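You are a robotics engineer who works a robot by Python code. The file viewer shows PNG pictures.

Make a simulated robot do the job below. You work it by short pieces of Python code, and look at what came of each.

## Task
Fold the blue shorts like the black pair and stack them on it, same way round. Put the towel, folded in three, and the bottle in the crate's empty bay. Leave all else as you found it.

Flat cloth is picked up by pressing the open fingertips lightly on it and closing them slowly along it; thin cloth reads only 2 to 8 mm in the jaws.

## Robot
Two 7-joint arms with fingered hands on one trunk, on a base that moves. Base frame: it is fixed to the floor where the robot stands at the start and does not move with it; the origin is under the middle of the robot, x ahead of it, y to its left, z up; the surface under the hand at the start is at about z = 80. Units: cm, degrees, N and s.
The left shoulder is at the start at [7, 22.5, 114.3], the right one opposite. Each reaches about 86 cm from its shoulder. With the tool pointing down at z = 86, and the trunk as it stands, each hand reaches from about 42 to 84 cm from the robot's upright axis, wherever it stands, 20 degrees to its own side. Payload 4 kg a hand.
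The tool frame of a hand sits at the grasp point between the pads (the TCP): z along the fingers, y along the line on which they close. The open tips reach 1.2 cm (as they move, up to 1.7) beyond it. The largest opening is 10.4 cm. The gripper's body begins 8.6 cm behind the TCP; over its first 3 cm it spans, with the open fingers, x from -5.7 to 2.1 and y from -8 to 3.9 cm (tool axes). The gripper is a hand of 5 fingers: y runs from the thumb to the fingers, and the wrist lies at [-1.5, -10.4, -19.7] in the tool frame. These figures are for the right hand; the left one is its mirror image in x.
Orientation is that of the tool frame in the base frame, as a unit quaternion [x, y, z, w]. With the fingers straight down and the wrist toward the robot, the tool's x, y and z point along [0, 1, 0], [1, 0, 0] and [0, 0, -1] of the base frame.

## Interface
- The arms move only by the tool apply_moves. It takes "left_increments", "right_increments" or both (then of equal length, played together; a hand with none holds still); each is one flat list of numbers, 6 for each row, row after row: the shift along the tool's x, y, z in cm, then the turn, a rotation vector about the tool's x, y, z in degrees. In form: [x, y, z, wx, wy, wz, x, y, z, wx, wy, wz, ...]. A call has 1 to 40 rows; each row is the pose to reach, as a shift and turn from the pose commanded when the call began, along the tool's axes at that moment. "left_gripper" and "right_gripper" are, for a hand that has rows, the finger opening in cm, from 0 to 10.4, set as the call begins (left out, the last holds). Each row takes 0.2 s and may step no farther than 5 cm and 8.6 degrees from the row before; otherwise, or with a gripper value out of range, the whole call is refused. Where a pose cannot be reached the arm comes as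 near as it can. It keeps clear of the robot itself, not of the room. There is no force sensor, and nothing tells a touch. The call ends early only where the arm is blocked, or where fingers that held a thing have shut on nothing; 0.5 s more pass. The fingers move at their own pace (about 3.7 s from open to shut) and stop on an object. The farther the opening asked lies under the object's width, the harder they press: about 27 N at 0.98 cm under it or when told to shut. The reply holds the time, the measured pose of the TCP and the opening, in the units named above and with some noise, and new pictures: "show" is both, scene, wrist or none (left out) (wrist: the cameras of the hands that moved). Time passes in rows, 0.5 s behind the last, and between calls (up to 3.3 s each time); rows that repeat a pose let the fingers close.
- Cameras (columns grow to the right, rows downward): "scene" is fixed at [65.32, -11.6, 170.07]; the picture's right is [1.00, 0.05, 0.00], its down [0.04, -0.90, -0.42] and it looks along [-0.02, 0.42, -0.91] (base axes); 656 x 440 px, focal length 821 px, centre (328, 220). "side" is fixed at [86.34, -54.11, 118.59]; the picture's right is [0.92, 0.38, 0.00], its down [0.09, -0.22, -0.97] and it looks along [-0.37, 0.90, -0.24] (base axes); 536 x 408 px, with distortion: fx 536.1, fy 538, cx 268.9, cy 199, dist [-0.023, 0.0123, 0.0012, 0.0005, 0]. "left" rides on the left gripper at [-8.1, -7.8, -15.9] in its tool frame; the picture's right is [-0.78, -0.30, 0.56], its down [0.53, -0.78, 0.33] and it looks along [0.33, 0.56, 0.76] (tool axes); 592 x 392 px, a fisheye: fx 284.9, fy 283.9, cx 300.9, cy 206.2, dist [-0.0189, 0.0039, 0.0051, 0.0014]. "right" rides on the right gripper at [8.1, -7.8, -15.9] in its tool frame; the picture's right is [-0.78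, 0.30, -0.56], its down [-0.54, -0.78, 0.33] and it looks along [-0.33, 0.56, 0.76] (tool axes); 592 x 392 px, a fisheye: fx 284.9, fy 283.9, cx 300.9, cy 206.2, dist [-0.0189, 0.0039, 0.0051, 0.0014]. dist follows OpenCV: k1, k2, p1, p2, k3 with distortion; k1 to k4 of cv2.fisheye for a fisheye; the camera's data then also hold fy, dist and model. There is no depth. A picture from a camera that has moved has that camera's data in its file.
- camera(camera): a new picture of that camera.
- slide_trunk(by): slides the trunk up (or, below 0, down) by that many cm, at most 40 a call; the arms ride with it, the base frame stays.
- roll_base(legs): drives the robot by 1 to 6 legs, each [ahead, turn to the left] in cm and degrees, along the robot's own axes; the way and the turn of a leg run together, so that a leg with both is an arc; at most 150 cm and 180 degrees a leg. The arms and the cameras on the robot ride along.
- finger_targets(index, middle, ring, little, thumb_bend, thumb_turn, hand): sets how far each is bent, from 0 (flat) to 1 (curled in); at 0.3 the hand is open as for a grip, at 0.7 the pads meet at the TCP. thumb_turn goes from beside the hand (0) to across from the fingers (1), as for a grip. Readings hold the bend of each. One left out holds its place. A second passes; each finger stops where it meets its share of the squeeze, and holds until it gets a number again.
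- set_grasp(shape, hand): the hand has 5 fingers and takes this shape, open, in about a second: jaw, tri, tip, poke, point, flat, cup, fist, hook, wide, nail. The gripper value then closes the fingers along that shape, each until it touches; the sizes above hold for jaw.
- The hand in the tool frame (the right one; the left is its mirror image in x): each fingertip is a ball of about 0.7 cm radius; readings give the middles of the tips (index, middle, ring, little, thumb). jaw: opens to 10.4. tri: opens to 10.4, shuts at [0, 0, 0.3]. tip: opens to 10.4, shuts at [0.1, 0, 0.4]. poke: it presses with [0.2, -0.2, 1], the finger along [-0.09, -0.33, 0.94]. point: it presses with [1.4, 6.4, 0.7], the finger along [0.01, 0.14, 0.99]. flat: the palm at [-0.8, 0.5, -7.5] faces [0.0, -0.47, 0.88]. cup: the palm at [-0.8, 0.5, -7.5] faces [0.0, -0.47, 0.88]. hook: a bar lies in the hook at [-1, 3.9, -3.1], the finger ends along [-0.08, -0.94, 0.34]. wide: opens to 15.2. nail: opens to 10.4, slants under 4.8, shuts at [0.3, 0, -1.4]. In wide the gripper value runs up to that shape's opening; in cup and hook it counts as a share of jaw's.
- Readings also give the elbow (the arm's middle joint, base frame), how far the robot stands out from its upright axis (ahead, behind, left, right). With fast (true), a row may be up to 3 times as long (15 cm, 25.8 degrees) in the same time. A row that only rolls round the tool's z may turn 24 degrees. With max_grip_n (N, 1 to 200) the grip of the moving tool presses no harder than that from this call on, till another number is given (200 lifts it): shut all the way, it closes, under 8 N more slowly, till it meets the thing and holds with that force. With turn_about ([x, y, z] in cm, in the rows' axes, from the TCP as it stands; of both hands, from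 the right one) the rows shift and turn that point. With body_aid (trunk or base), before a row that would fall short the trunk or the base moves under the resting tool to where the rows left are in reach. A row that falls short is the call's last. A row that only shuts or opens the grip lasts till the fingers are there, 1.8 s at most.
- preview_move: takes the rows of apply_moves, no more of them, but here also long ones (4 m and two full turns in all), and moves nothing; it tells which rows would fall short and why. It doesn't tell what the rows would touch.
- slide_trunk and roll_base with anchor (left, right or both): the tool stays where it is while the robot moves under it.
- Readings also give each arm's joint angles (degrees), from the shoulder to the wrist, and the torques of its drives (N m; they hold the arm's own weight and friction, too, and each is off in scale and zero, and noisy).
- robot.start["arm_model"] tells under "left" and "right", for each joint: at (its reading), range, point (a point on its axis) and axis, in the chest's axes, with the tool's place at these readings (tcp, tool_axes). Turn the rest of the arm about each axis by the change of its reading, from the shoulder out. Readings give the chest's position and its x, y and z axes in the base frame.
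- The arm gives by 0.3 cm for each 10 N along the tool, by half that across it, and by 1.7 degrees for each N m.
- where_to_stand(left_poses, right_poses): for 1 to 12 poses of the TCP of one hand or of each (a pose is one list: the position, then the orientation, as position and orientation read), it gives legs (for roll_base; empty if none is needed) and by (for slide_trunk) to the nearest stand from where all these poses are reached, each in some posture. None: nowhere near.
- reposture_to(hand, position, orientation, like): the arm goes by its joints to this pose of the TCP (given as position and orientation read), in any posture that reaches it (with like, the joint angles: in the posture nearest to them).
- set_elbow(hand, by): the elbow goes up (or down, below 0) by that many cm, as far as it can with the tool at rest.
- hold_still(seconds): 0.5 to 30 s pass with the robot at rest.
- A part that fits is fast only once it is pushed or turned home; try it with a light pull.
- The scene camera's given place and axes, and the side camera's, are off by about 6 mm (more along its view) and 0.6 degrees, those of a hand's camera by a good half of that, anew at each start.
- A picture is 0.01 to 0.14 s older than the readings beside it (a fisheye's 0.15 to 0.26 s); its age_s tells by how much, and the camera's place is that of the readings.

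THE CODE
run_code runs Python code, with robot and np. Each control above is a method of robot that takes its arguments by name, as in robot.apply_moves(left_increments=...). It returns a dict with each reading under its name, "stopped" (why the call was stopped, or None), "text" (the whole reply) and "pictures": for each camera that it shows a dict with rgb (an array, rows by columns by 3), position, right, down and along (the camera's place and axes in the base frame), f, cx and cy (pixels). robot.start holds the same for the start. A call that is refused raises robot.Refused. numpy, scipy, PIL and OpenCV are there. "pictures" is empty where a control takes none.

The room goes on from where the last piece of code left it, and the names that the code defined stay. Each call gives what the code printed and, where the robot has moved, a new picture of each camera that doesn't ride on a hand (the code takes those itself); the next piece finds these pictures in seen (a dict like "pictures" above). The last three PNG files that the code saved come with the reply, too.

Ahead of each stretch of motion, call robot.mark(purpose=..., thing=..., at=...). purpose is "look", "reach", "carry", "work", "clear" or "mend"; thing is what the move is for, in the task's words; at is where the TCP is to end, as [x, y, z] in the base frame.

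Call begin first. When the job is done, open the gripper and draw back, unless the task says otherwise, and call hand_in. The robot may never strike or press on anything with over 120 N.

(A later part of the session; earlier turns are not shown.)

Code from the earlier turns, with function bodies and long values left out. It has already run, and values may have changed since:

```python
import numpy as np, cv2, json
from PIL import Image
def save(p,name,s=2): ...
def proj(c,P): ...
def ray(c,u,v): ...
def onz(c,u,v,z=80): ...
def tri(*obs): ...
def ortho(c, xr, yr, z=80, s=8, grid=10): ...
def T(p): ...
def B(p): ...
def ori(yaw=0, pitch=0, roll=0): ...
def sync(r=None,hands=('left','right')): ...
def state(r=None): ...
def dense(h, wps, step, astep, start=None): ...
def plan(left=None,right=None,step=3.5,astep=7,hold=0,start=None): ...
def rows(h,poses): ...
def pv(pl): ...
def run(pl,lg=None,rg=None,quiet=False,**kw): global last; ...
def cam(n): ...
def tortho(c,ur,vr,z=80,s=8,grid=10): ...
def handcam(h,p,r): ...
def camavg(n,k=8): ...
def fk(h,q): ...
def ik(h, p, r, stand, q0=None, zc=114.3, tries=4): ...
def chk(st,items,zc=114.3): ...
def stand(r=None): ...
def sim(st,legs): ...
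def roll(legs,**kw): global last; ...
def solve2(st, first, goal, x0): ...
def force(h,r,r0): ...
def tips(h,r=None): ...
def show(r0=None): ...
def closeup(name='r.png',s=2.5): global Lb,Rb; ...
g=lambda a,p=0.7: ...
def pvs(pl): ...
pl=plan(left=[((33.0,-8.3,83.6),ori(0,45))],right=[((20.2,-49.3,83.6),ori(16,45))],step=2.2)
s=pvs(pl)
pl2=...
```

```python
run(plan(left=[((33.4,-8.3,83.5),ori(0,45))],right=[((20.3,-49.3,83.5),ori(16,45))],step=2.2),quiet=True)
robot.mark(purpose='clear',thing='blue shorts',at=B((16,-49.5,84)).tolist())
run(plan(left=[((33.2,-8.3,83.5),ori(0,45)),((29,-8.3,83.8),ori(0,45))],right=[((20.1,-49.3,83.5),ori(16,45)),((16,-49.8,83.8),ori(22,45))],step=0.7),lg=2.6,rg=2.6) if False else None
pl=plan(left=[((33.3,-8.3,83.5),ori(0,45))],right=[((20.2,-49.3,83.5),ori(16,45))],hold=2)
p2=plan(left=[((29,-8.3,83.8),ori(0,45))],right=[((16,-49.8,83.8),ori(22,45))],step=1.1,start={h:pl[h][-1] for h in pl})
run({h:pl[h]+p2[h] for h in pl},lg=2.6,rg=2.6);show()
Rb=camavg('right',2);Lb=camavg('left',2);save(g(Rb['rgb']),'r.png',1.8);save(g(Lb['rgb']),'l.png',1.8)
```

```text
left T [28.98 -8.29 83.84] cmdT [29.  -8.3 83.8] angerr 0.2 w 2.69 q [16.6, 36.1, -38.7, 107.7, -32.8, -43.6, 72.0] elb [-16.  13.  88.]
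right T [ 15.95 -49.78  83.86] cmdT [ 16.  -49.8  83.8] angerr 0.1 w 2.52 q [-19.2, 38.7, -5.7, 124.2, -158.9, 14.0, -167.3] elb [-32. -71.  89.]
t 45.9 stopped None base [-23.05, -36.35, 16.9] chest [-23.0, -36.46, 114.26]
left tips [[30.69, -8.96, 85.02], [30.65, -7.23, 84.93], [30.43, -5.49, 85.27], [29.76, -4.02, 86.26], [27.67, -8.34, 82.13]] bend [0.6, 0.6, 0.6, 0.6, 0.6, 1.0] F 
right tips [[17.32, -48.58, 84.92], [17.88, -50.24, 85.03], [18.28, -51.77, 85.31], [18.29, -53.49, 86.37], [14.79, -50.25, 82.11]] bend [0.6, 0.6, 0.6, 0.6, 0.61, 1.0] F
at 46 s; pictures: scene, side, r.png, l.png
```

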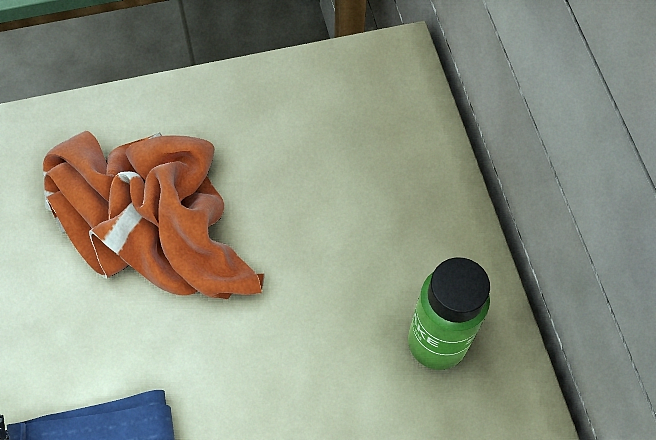

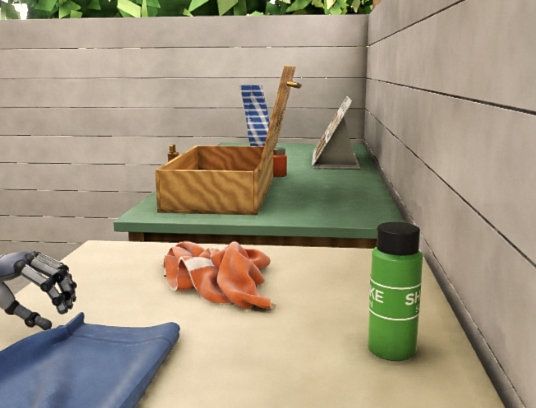

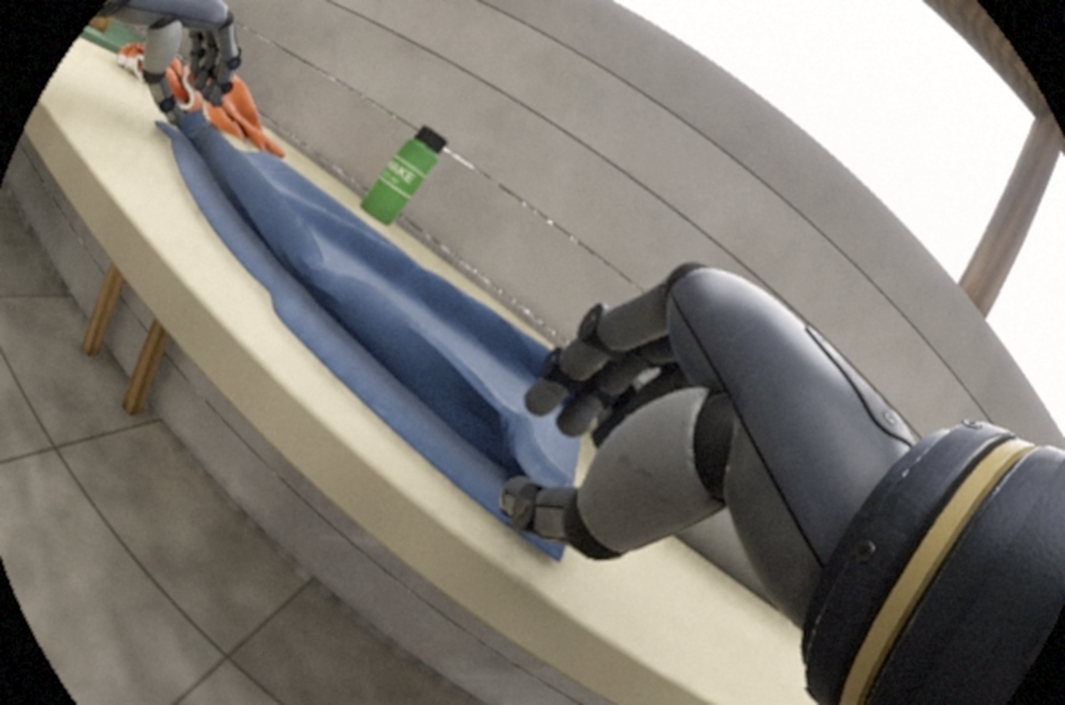

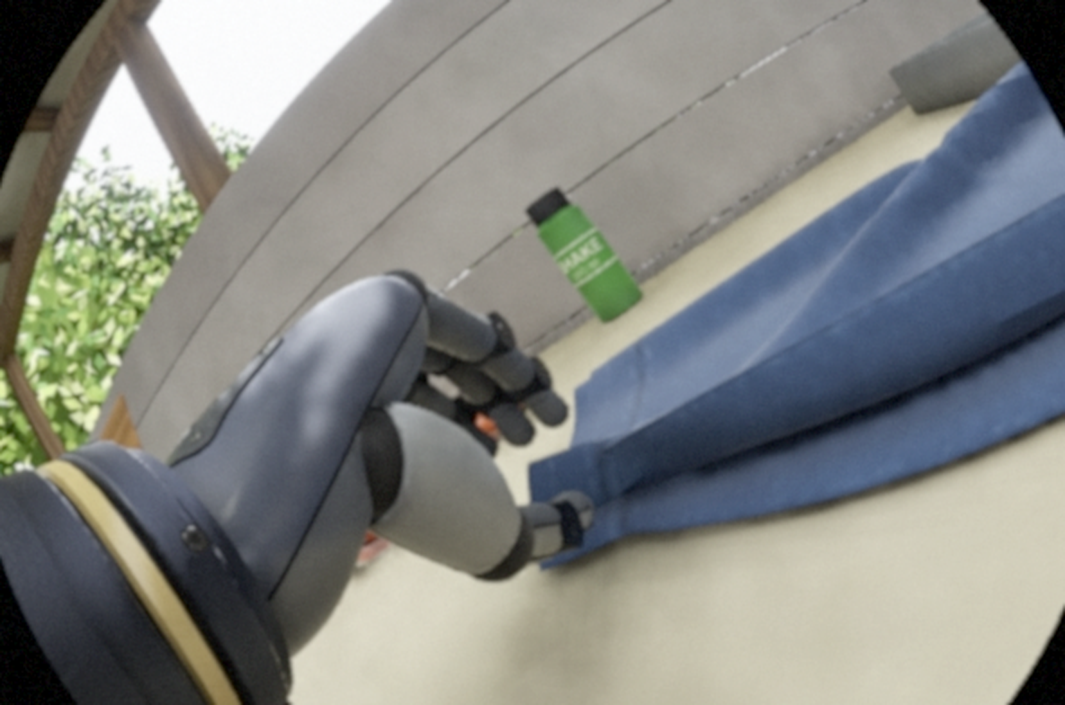

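```python
pl=plan(left=[((27,-8.3,89),ori(0,38)),((27,-14,101),ori(-10,0))],right=[((15,-49.8,89),ori(28,38)),((19,-50,101),ori(35,0))],step=3.5)
s=pvs(pl);print(s)
if 'every row' in s:
    robot.mark(purpose='clear',thing='blue shorts',at=B((19,-50,101)).tolist())
    run(pl,lg=5,rg=5)
    Rb=camavg('right',4);Lb=camavg('left',4);save(np.hstack([g(Lb['rgb']),g(Rb['rgb'])]),'r.png',1.3)
    save(g(tortho(Lb,(10,60),(-60,5),z=81,s=14,grid=5)),'o1.png',1);save(g(tortho(Rb,(10,60),(-60,5),z=81,s=14,grid=5)),'o2.png',1)
```

```text
every row is in reach
left T [ 26.93 -13.94 101.04] cmdT [ 27. -14. 101.] angerr 0.2 w 4.97 q [63.6, 28.4, -40.7, 102.1, 44.2, -99.2, 35.1] elb [  1.   9. 102.]
right T [ 18.96 -50.04 101.07] cmdT [ 19. -50. 101.] angerr 0.2 w 4.93 q [55.2, 51.3, -31.7, 115.1, -108.0, 88.8, -167.6] elb [ -7. -76. 103.]
t 48.3 stopped None base [-23.05, -36.35, 16.9] chest [-22.98, -36.47, 114.21]
at 48 s; pictures: scene, side, r.png, o1.png, o2.png
```

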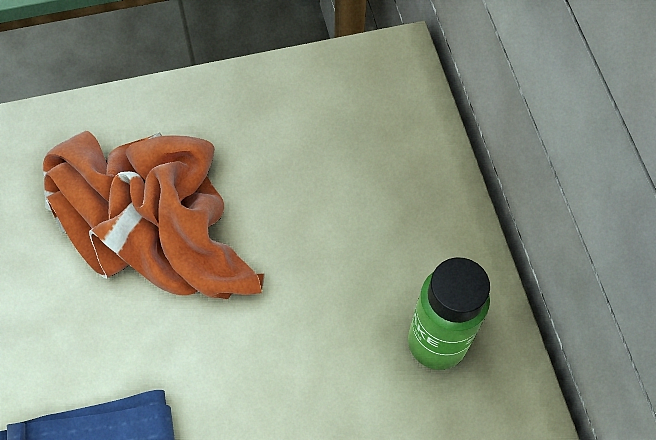

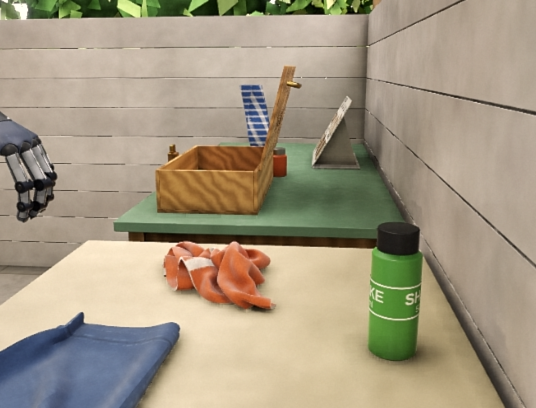

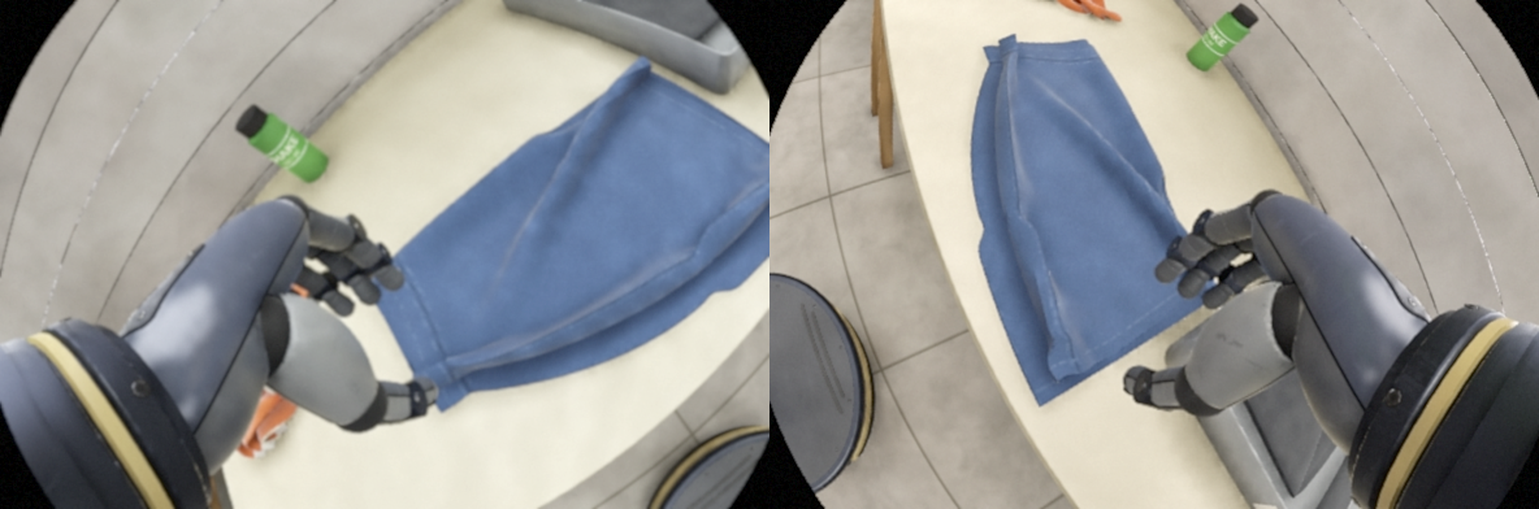

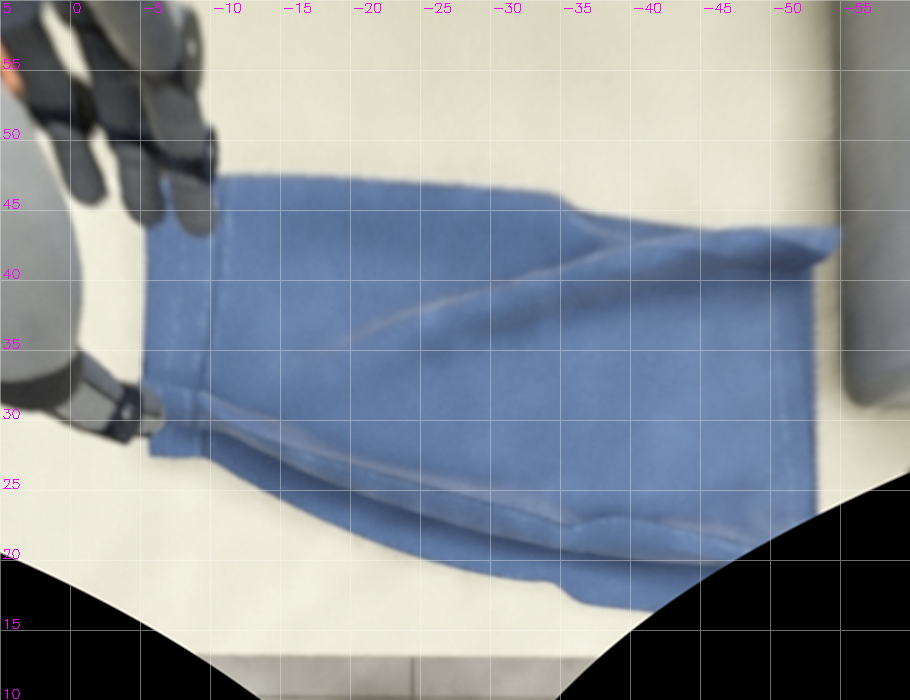

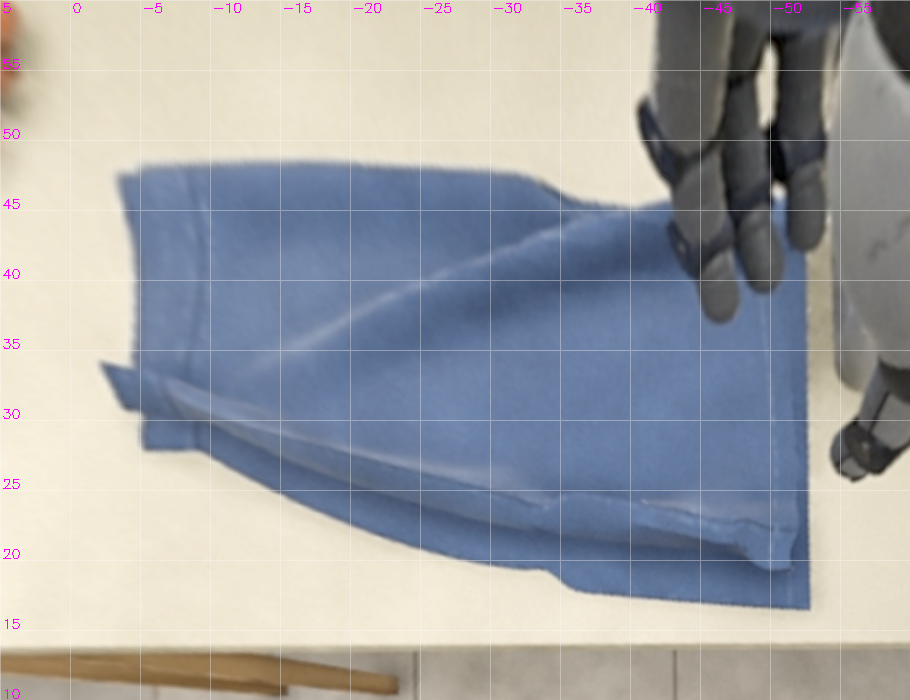

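```python
Rb=camavg('right',10);Lb=camavg('left',10);Dn=camavg('side',6)
ce=lambda a:np.clip((a.astype(float)-30)*1.7,0,255).astype(np.uint8)
save(ce(Lb['rgb'][30:330,290:592]),'a.png',3.5);save(ce(Rb['rgb'][15:325,130:380]),'b.png',3.5);save(ce(Dn['rgb'][290:408,0:200]),'c.png',5)
```

```text
at 48 s; pictures: a.png, b.png, c.png
```

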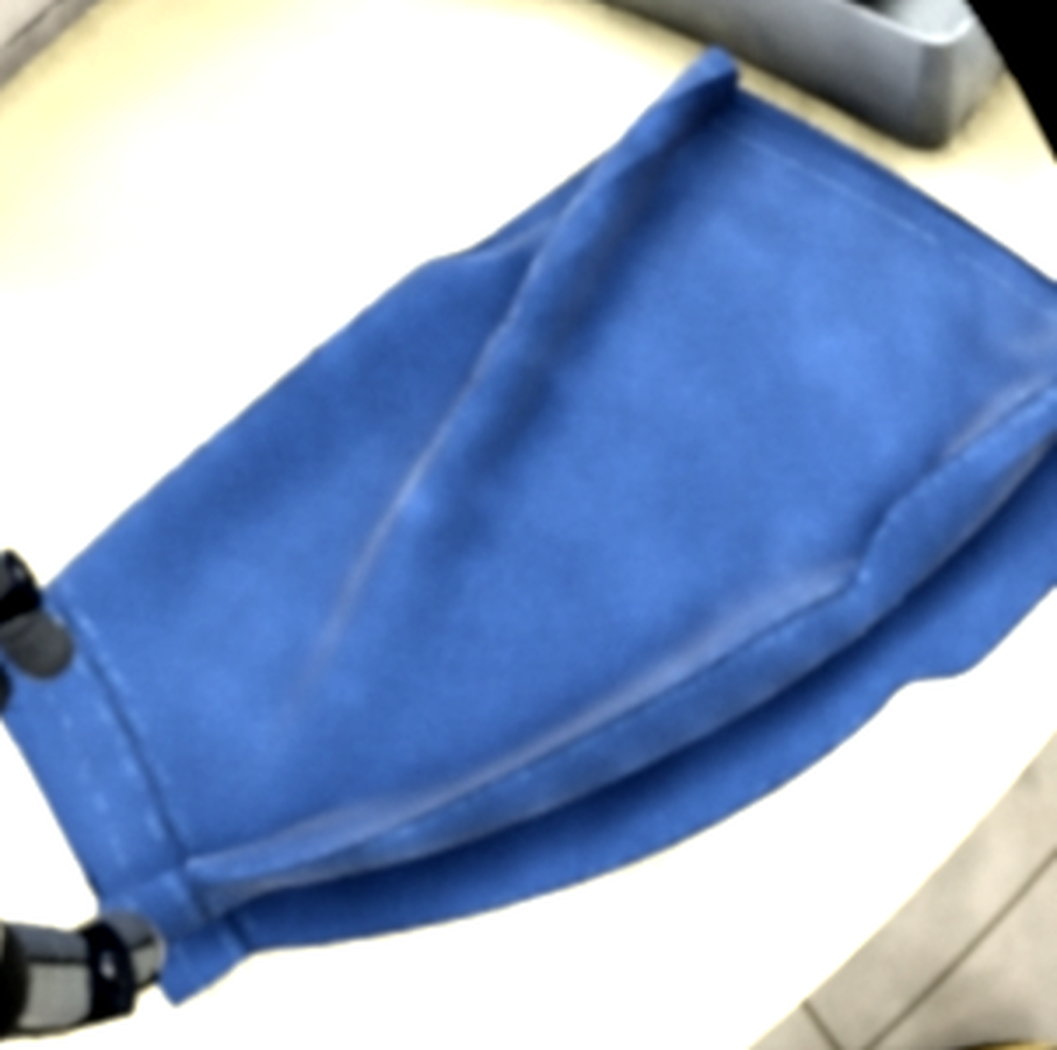

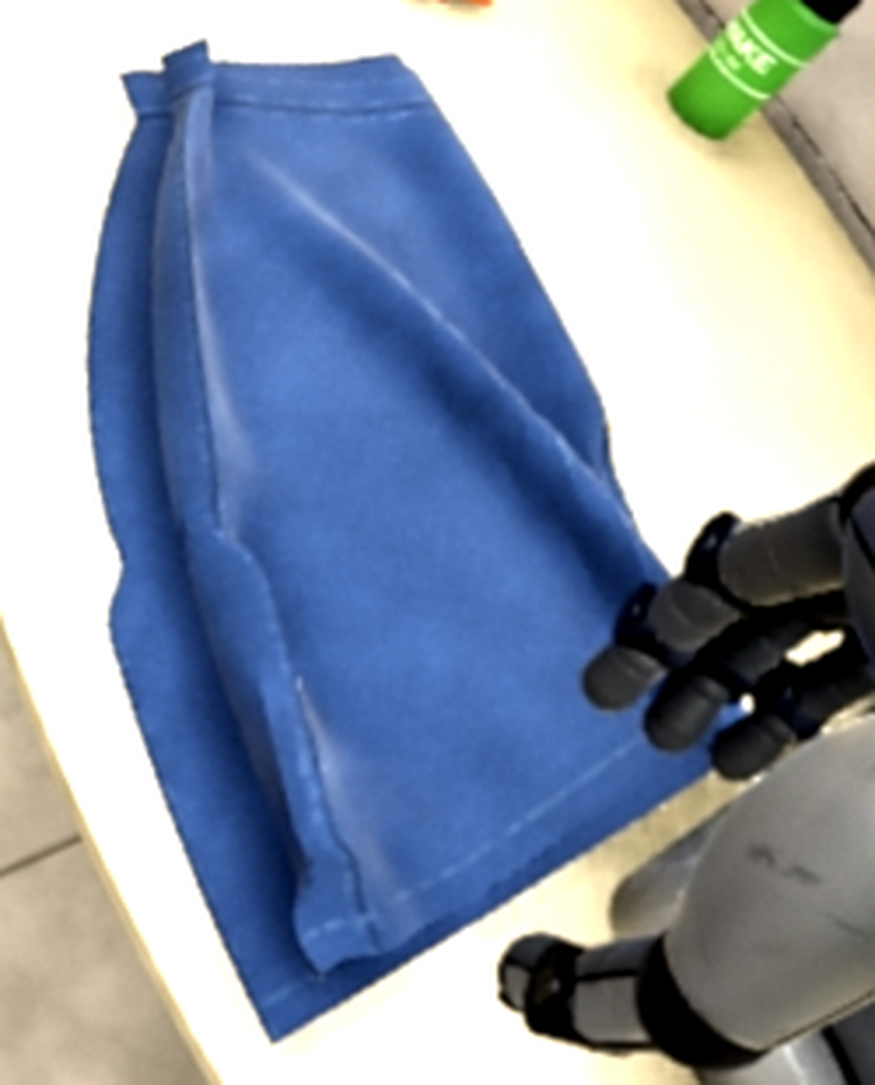

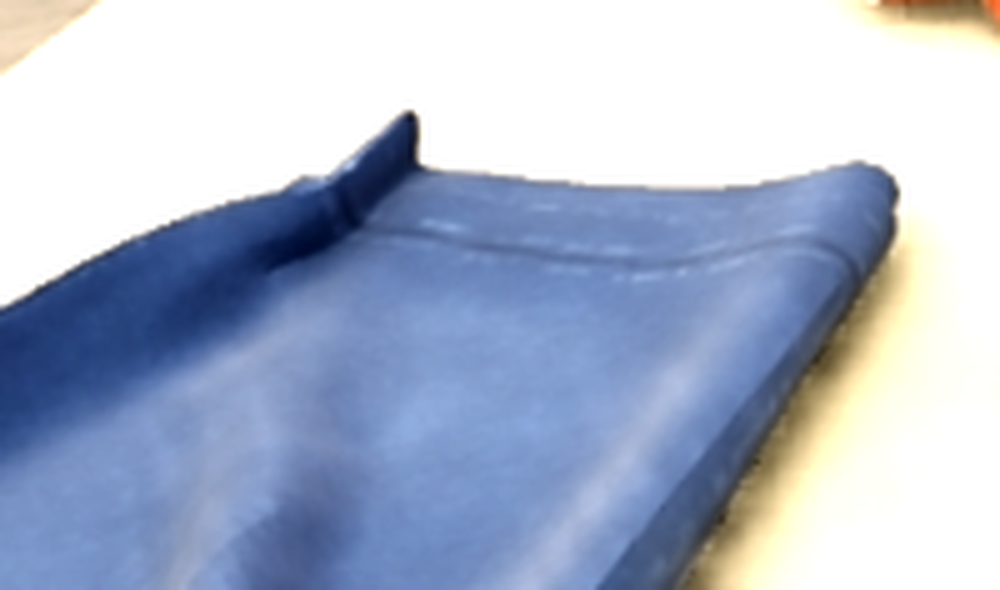

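```python
def tt(*o):
    p,e=tri(*o);return T(p).round(1),e
print('fin notch',tt((Lb,535.7,194.3),(Rb,193.4,167.9)))
print('waist top',tt((Rb,188.6,27),(Dn,82.6,312.4)))
print('bottom notch',tt((Lb,548,225.5),(Rb,165,176.5)))
print('spine waist',tt((Rb,242.5,31),(Dn,173,322.5)))
st=stand()
nat=[45,40,-40,100,30,-70,30]
for n,p,r in [('rake',(22,-40,90),ori(15)),('rake2',(15,-49,82),ori(15))]:
    print(n,ik('right',p,r,st,q0=nat,tries=1))
for S in [(-12,-22,-15),(-10,-14,-30)]:
  print(S)
  for n,h,p,r in [('f2 start','right',(31.5,-7,82),ori(90)),('f2 mid','right',(31.5,-10,104),ori(90)),('f2 end','right',(31.5,-45,83),ori(90,25)),('pick','right',(23,-22,82),ori(-78)),
     ('f2 start','left',(44.5,-7,82),ori(-90)),('f2 mid','left',(44.5,-10,104),ori(-90)),('f2 end','left',(44.5,-45,83),ori(-90,-20)),('pick','left',(44,-22,82),ori(-102))]:
    print(n,h,ik(h,p,r,S,q0=nat if h=='right' else None,tries=1))
```

```text
fin notch (array([ 22.3, -35.1,  83.7]), [0.34, 0.34])
waist top (array([32.1, -6. , 83.4]), [0.2, 0.2])
bottom notch (array([ 18.8, -34.2,  81.7]), [0.38, 0.38])
spine waist (array([45.7, -5.5, 82.2]), [0.15, 0.15])
rake (np.float64(0.0), [48.0, 33.0, -45.0, 113.0, 37.0, -89.0, 38.0], [-3.0, -67.0, 96.0])
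rake2 (np.float64(0.0), [28.0, 54.0, -43.0, 125.0, 36.0, -71.0, 40.0], [-14.0, -77.0, 97.0])
(-12, -22, -15)
f2 start right (np.float64(0.0), [59.0, -12.0, -76.0, 73.0, 72.0, -66.0, -29.0], [18.0, -44.0, 98.0])
f2 mid right (np.float64(0.0), [96.0, -6.0, -80.0, 80.0, 106.0, -65.0, -20.0], [22.0, -49.0, 118.0])
f2 end right (np.float64(0.0), [48.0, 41.0, -55.0, 83.0, 120.0, -75.0, -82.0], [3.0, -70.0, 98.0])
pick right (np.float64(7.84), [-6.0, -21.0, -55.0, 106.0, -61.0, -113.0, 88.0], [-10.0, -32.0, 84.0])
f2 start left (np.float64(0.0), [34.0, 54.0, -32.0, 92.0, 91.0, -77.0, -57.0], [20.0, 20.0, 98.0])
f2 mid left (np.float64(0.0), [61.0, 49.0, -28.0, 94.0, 96.0, -100.0, -36.0], [27.0, 16.0, 105.0])
f2 end left (np.float64(0.0), [69.0, -9.0, -59.0, 42.0, 60.0, -81.0, -32.0], [28.0, -16.0, 104.0])
pick left (np.float64(0.0), [47.0, 35.0, -44.0, 85.0, 83.0, -80.0, -54.0], [26.0, 9.0, 96.0])
(-10, -14, -30)
f2 start right (np.float64(0.0), [61.0, -15.0, -82.0, 74.0, 81.0, -66.0, -38.0], [14.0, -42.0, 99.0])
f2 mid right (np.float64(0.0), [94.0, -11.0, -77.0, 79.0, 110.0, -70.0, -30.0], [17.0, -46.0, 117.0])
f2 end right (np.float64(0.0), [59.0, 24.0, -61.0, 60.0, 120.0, -89.0, -93.0], [2.0, -61.0, 99.0])
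pick right (np.float64(4.87), [-5.0, -21.0, -59.0, 107.0, -60.0, -113.0, 77.0], [-10.0, -25.0, 84.0])
f2 start left (np.float64(0.0), [20.0, 77.0, -34.0, 108.0, 100.0, -52.0, -45.0], [27.0, 27.0, 107.0])
f2 mid left (np.float64(0.0), [42.0, 52.0, -3.0, 110.0, 91.0, -106.0, -21.0], [33.0, 17.0, 101.0])
f2 end left (np.float64(0.0), [65.0, 2.0, -54.0, 52.0, 55.0, -83.0, -21.0], [33.0, -14.0, 102.0])
pick left (np.float64(0.0), [34.0, 44.0, -33.0, 99.0, 79.0, -76.0, -41.0], [32.0, 14.0, 95.0])
at 48 s; pictures: none, as the robot has not moved
```

```python
def tcp_for(h,tip,r,off=None):
    # table position of TCP for a wanted middle fingertip centre (opening 5)
    o=np.array(off if off is not None else ((1.1 if h=='left' else -1.1),3.27,0.35))
    return np.array(tip)-T(r.apply(o))
oL=ori(-25);oR=ori(10)
Lp=[(31.8,-17.3,87),(31.8,-17.3,83.1),(26.8,-16,82.4),(28,-12.5,82.1),(29.8,-9,82.2),(30,-6.5,82.2),(29.5,-5,88)]
Rp=[(25.3,-36.5,87),(25.3,-36.5,83.1),(20,-37.5,82.3),(18.8,-42,81.9),(18.2,-48,81.9),(17.8,-52,81.9),(17.5,-52,88)]
robot.mark(purpose='mend',thing='blue shorts, smooth the raised side edge',at=B(tcp_for('right',Rp[-2],oR)).tolist())
pR=tcp_for('right',(25.3,-36.5,93),oR)
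q=ik('right',pR,oR,stand(),q0=nat,tries=1)[1];print(q)
try:
    last=robot.reposture_to(hand='right',position=B(pR).tolist(),orientation=oR.as_quat().tolist(),like=q)
    sync(hands=['right']);state()
    pl=plan(left=[(tcp_for('left',p,oL),oL) for p in Lp],right=[(tcp_for('right',p,oR),oR) for p in Rp],step=2.0)
    print(len(pl['left']),pvs(pl))
except robot.Refused as e: print(e)
```

```text
[57.0, 28.0, -52.0, 112.0, 37.0, -96.0, 50.0]
left T [ 26.94 -13.93 101.  ] cmdT [ 27. -14. 101.] angerr 0.1 w 4.97 q [63.4, 28.5, -40.7, 102.2, 43.9, -99.0, 35.2] elb [  1.   9. 102.]
right T [ 21.95 -35.98  93.34] cmdT [ 21.95 -35.98  93.34] angerr 0.0 w 4.93 q [57.3, 27.9, -52.5, 112.4, 36.8, -96.2, 50.3] elb [  1. -65.  99.]
t 54.0 stopped None base [-23.05, -36.35, 16.9] chest [-23.0, -36.46, 114.26]
27 every row is in reach
at 54 s; pictures: scene, side
```

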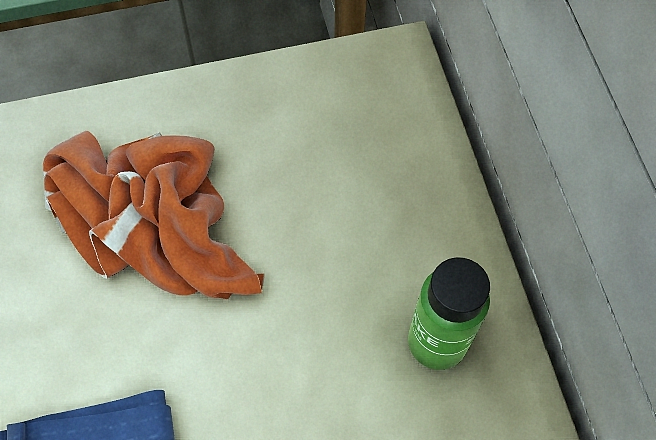

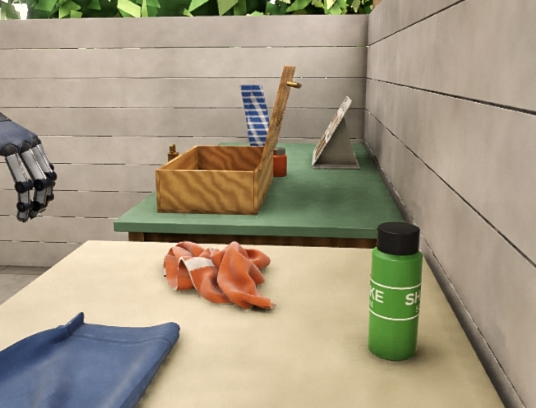

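```python
def both(s=1.3):
    global Rb,Lb
    Rb=camavg('right',3);Lb=camavg('left',3);save(np.hstack([g(Lb['rgb'],0.85),g(Rb['rgb'],0.85)]),'r.png',s)
both();Image.open('r.png').save('a.png')
run(plan(left=[(tcp_for('left',p,oL),oL) for p in Lp[:3]],right=[(tcp_for('right',p,oR),oR) for p in Rp[:3]],step=2.0))
show();both()
```

```text
left T [ 23.27 -15.59  82.8 ] cmdT [ 23.37 -15.61  82.75] angerr 0.3 w 4.97 q [41.4, 34.6, -46.7, 105.5, 39.1, -73.4, 24.1] elb [-6. 12. 94.]
right T [ 16.48 -37.04  82.7 ] cmdT [ 16.59 -36.98  82.65] angerr 0.5 w 4.93 q [42.6, 34.5, -58.9, 120.0, 24.8, -86.8, 55.5] elb [ -5. -68.  94.]
t 57.1 stopped None base [-23.05, -36.35, 16.9] chest [-23.03, -36.47, 114.31]
left tips [[25.93, -17.52, 82.39], [26.64, -15.97, 82.46], [27.34, -14.45, 82.83], [28.24, -13.14, 84.03], [20.35, -14.2, 82.52]] bend [0.51, 0.51, 0.51, 0.51, 0.52, 1.0] F 
right tips [[19.55, -35.87, 82.35], [19.85, -37.51, 82.32], [20.09, -39.12, 82.7], [20.8, -40.66, 83.89], [13.22, -37.64, 82.4]] bend [0.5, 0.51, 0.51, 0.51, 0.51, 1.0] F
at 57 s; pictures: scene, side, a.png, r.png
```

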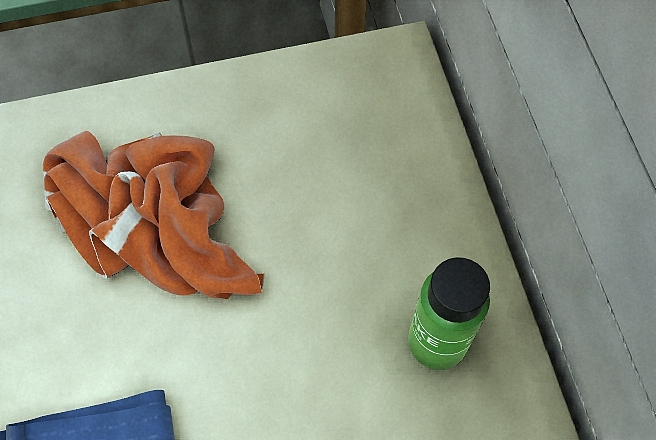

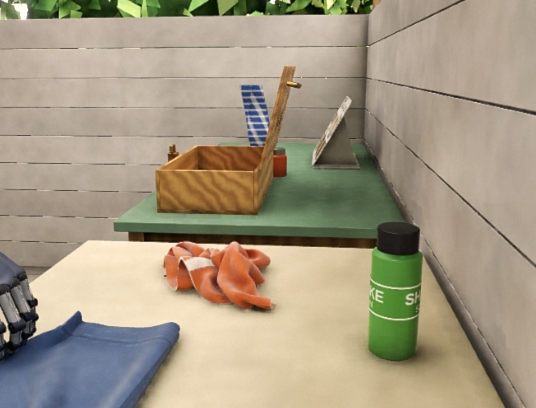

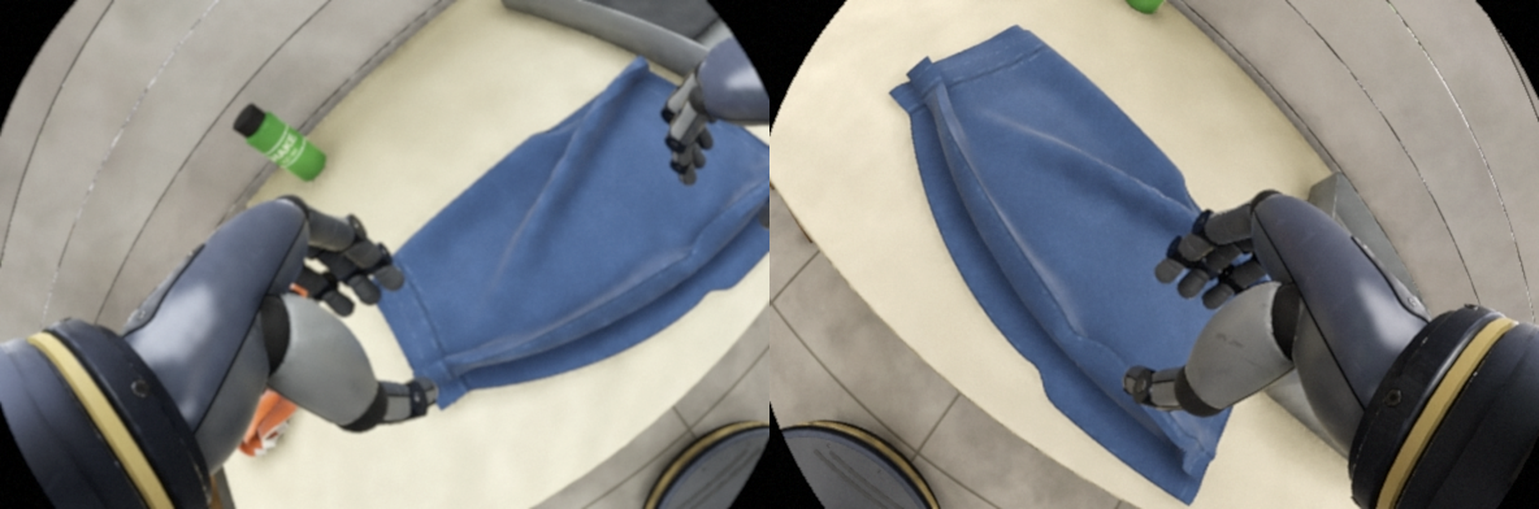

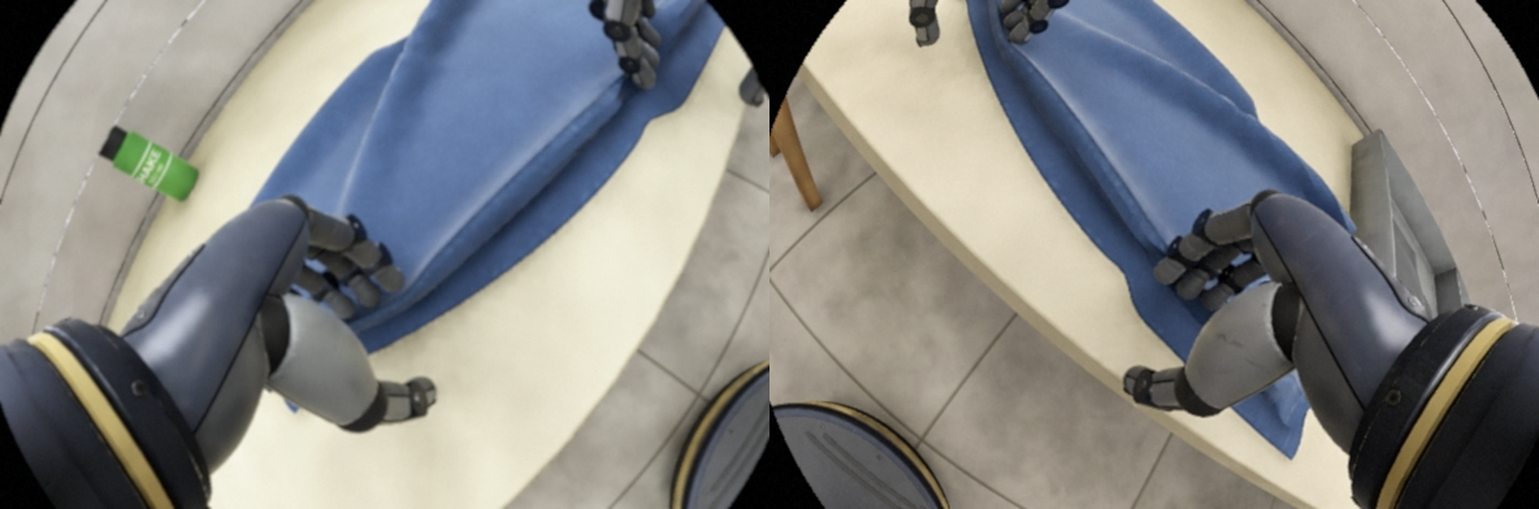

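```python
Rb=camavg('right',8);Lb=camavg('left',8)
ce=lambda a:np.clip((a.astype(float)-25)*1.6,0,255).astype(np.uint8)
save(ce(Lb['rgb'][0:300,220:592]),'a.png',3.2);save(ce(Rb['rgb'][0:370,90:440]),'b.png',3)
```

```text
at 57 s; pictures: a.png, b.png
```

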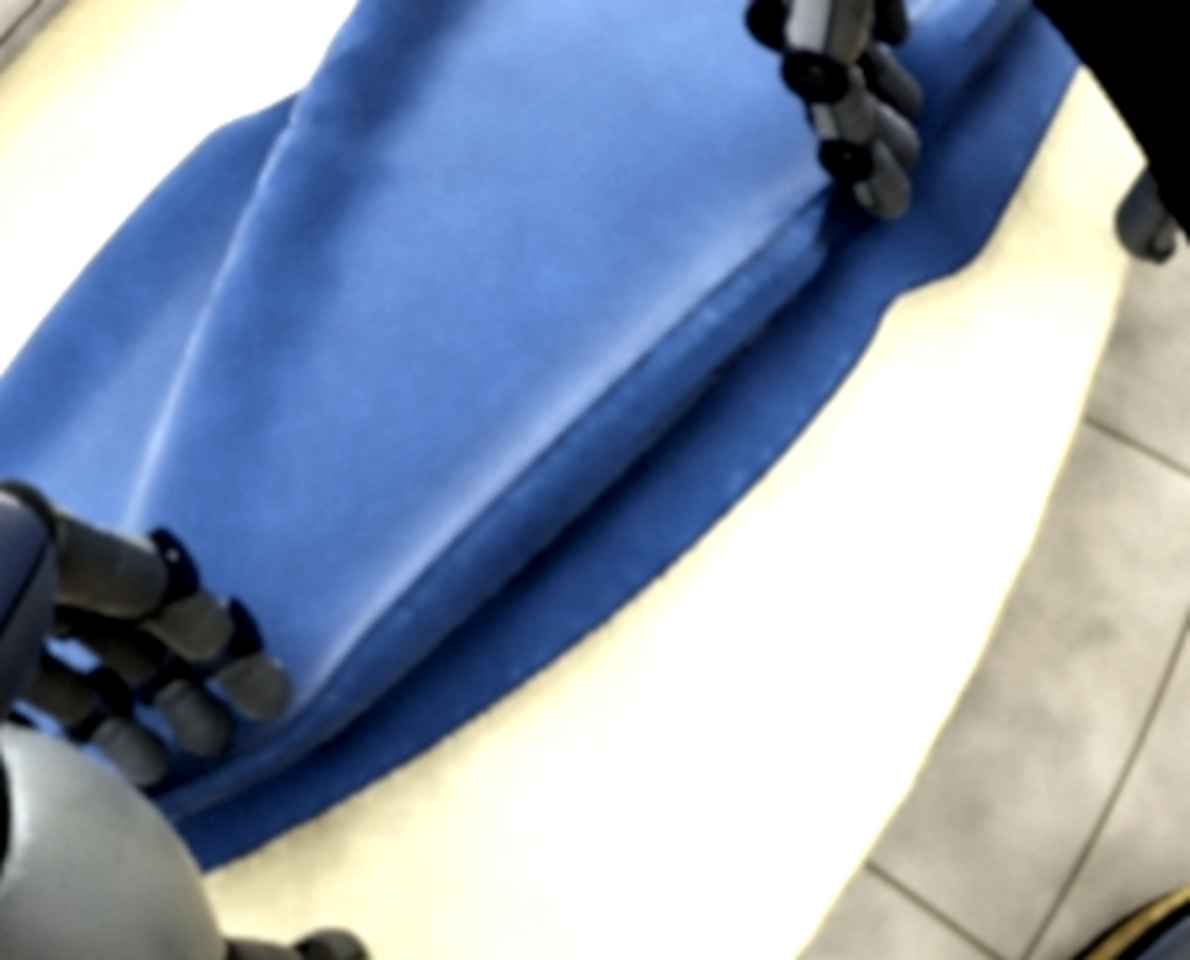

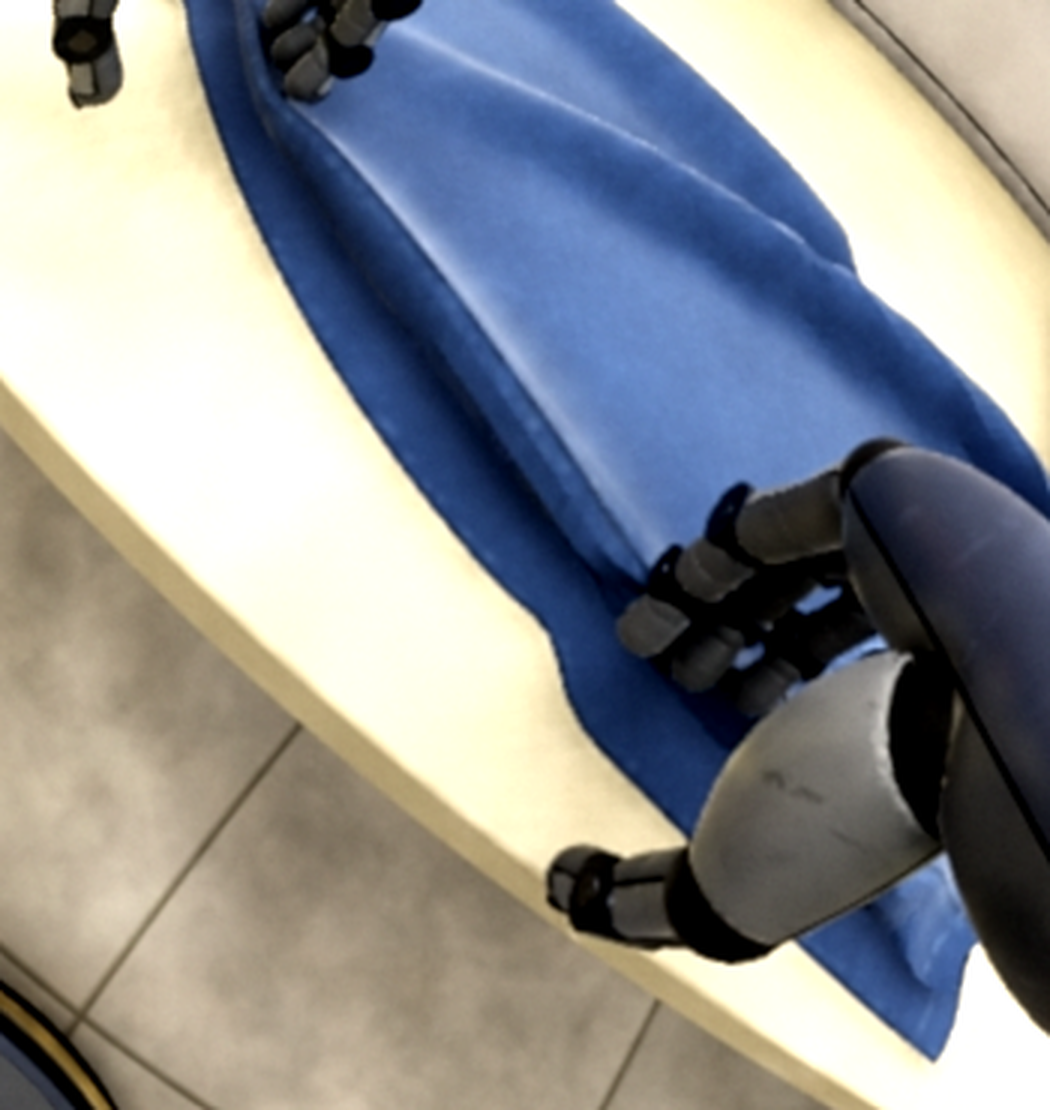

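```python
Lp=[(24.9,-15.3,82.0),(26.6,-12.2,81.9),(29.3,-9,82.1),(29.6,-6.3,82.1),(29,-3,89)]
Rp=[(20,-37.5,86),(20,-38,89),(20,-38,91),(21,-37,92),(22,-36,93)]
run(plan(left=[(tcp_for('left',p,oL),oL) for p in Lp],right=[(tcp_for('right',p,oR),oR) for p in Rp],step=1.6))
Rb=camavg('right',6);Lb=camavg('left',6)
save(ce(Lb['rgb'][0:330,220:592]),'a.png',2.8);save(ce(Rb['rgb'][0:392,60:440]),'b.png',2.8)
```

```text
left T [25.55 -2.55 89.37] cmdT [25.57 -2.61 89.35] angerr 0.3 w 4.97 q [45.3, 49.0, -37.1, 101.5, 58.9, -72.8, 9.1] elb [-9. 18. 99.]
right T [ 18.56 -35.51  93.31] cmdT [ 18.59 -35.48  93.35] angerr 0.3 w 4.93 q [55.9, 28.6, -53.1, 119.0, 36.6, -99.8, 53.8] elb [  0. -65.  99.]
t 60.6 stopped None base [-23.05, -36.35, 16.9] chest [-23.01, -36.45, 114.22]
at 61 s; pictures: scene, side, a.png, b.png
```

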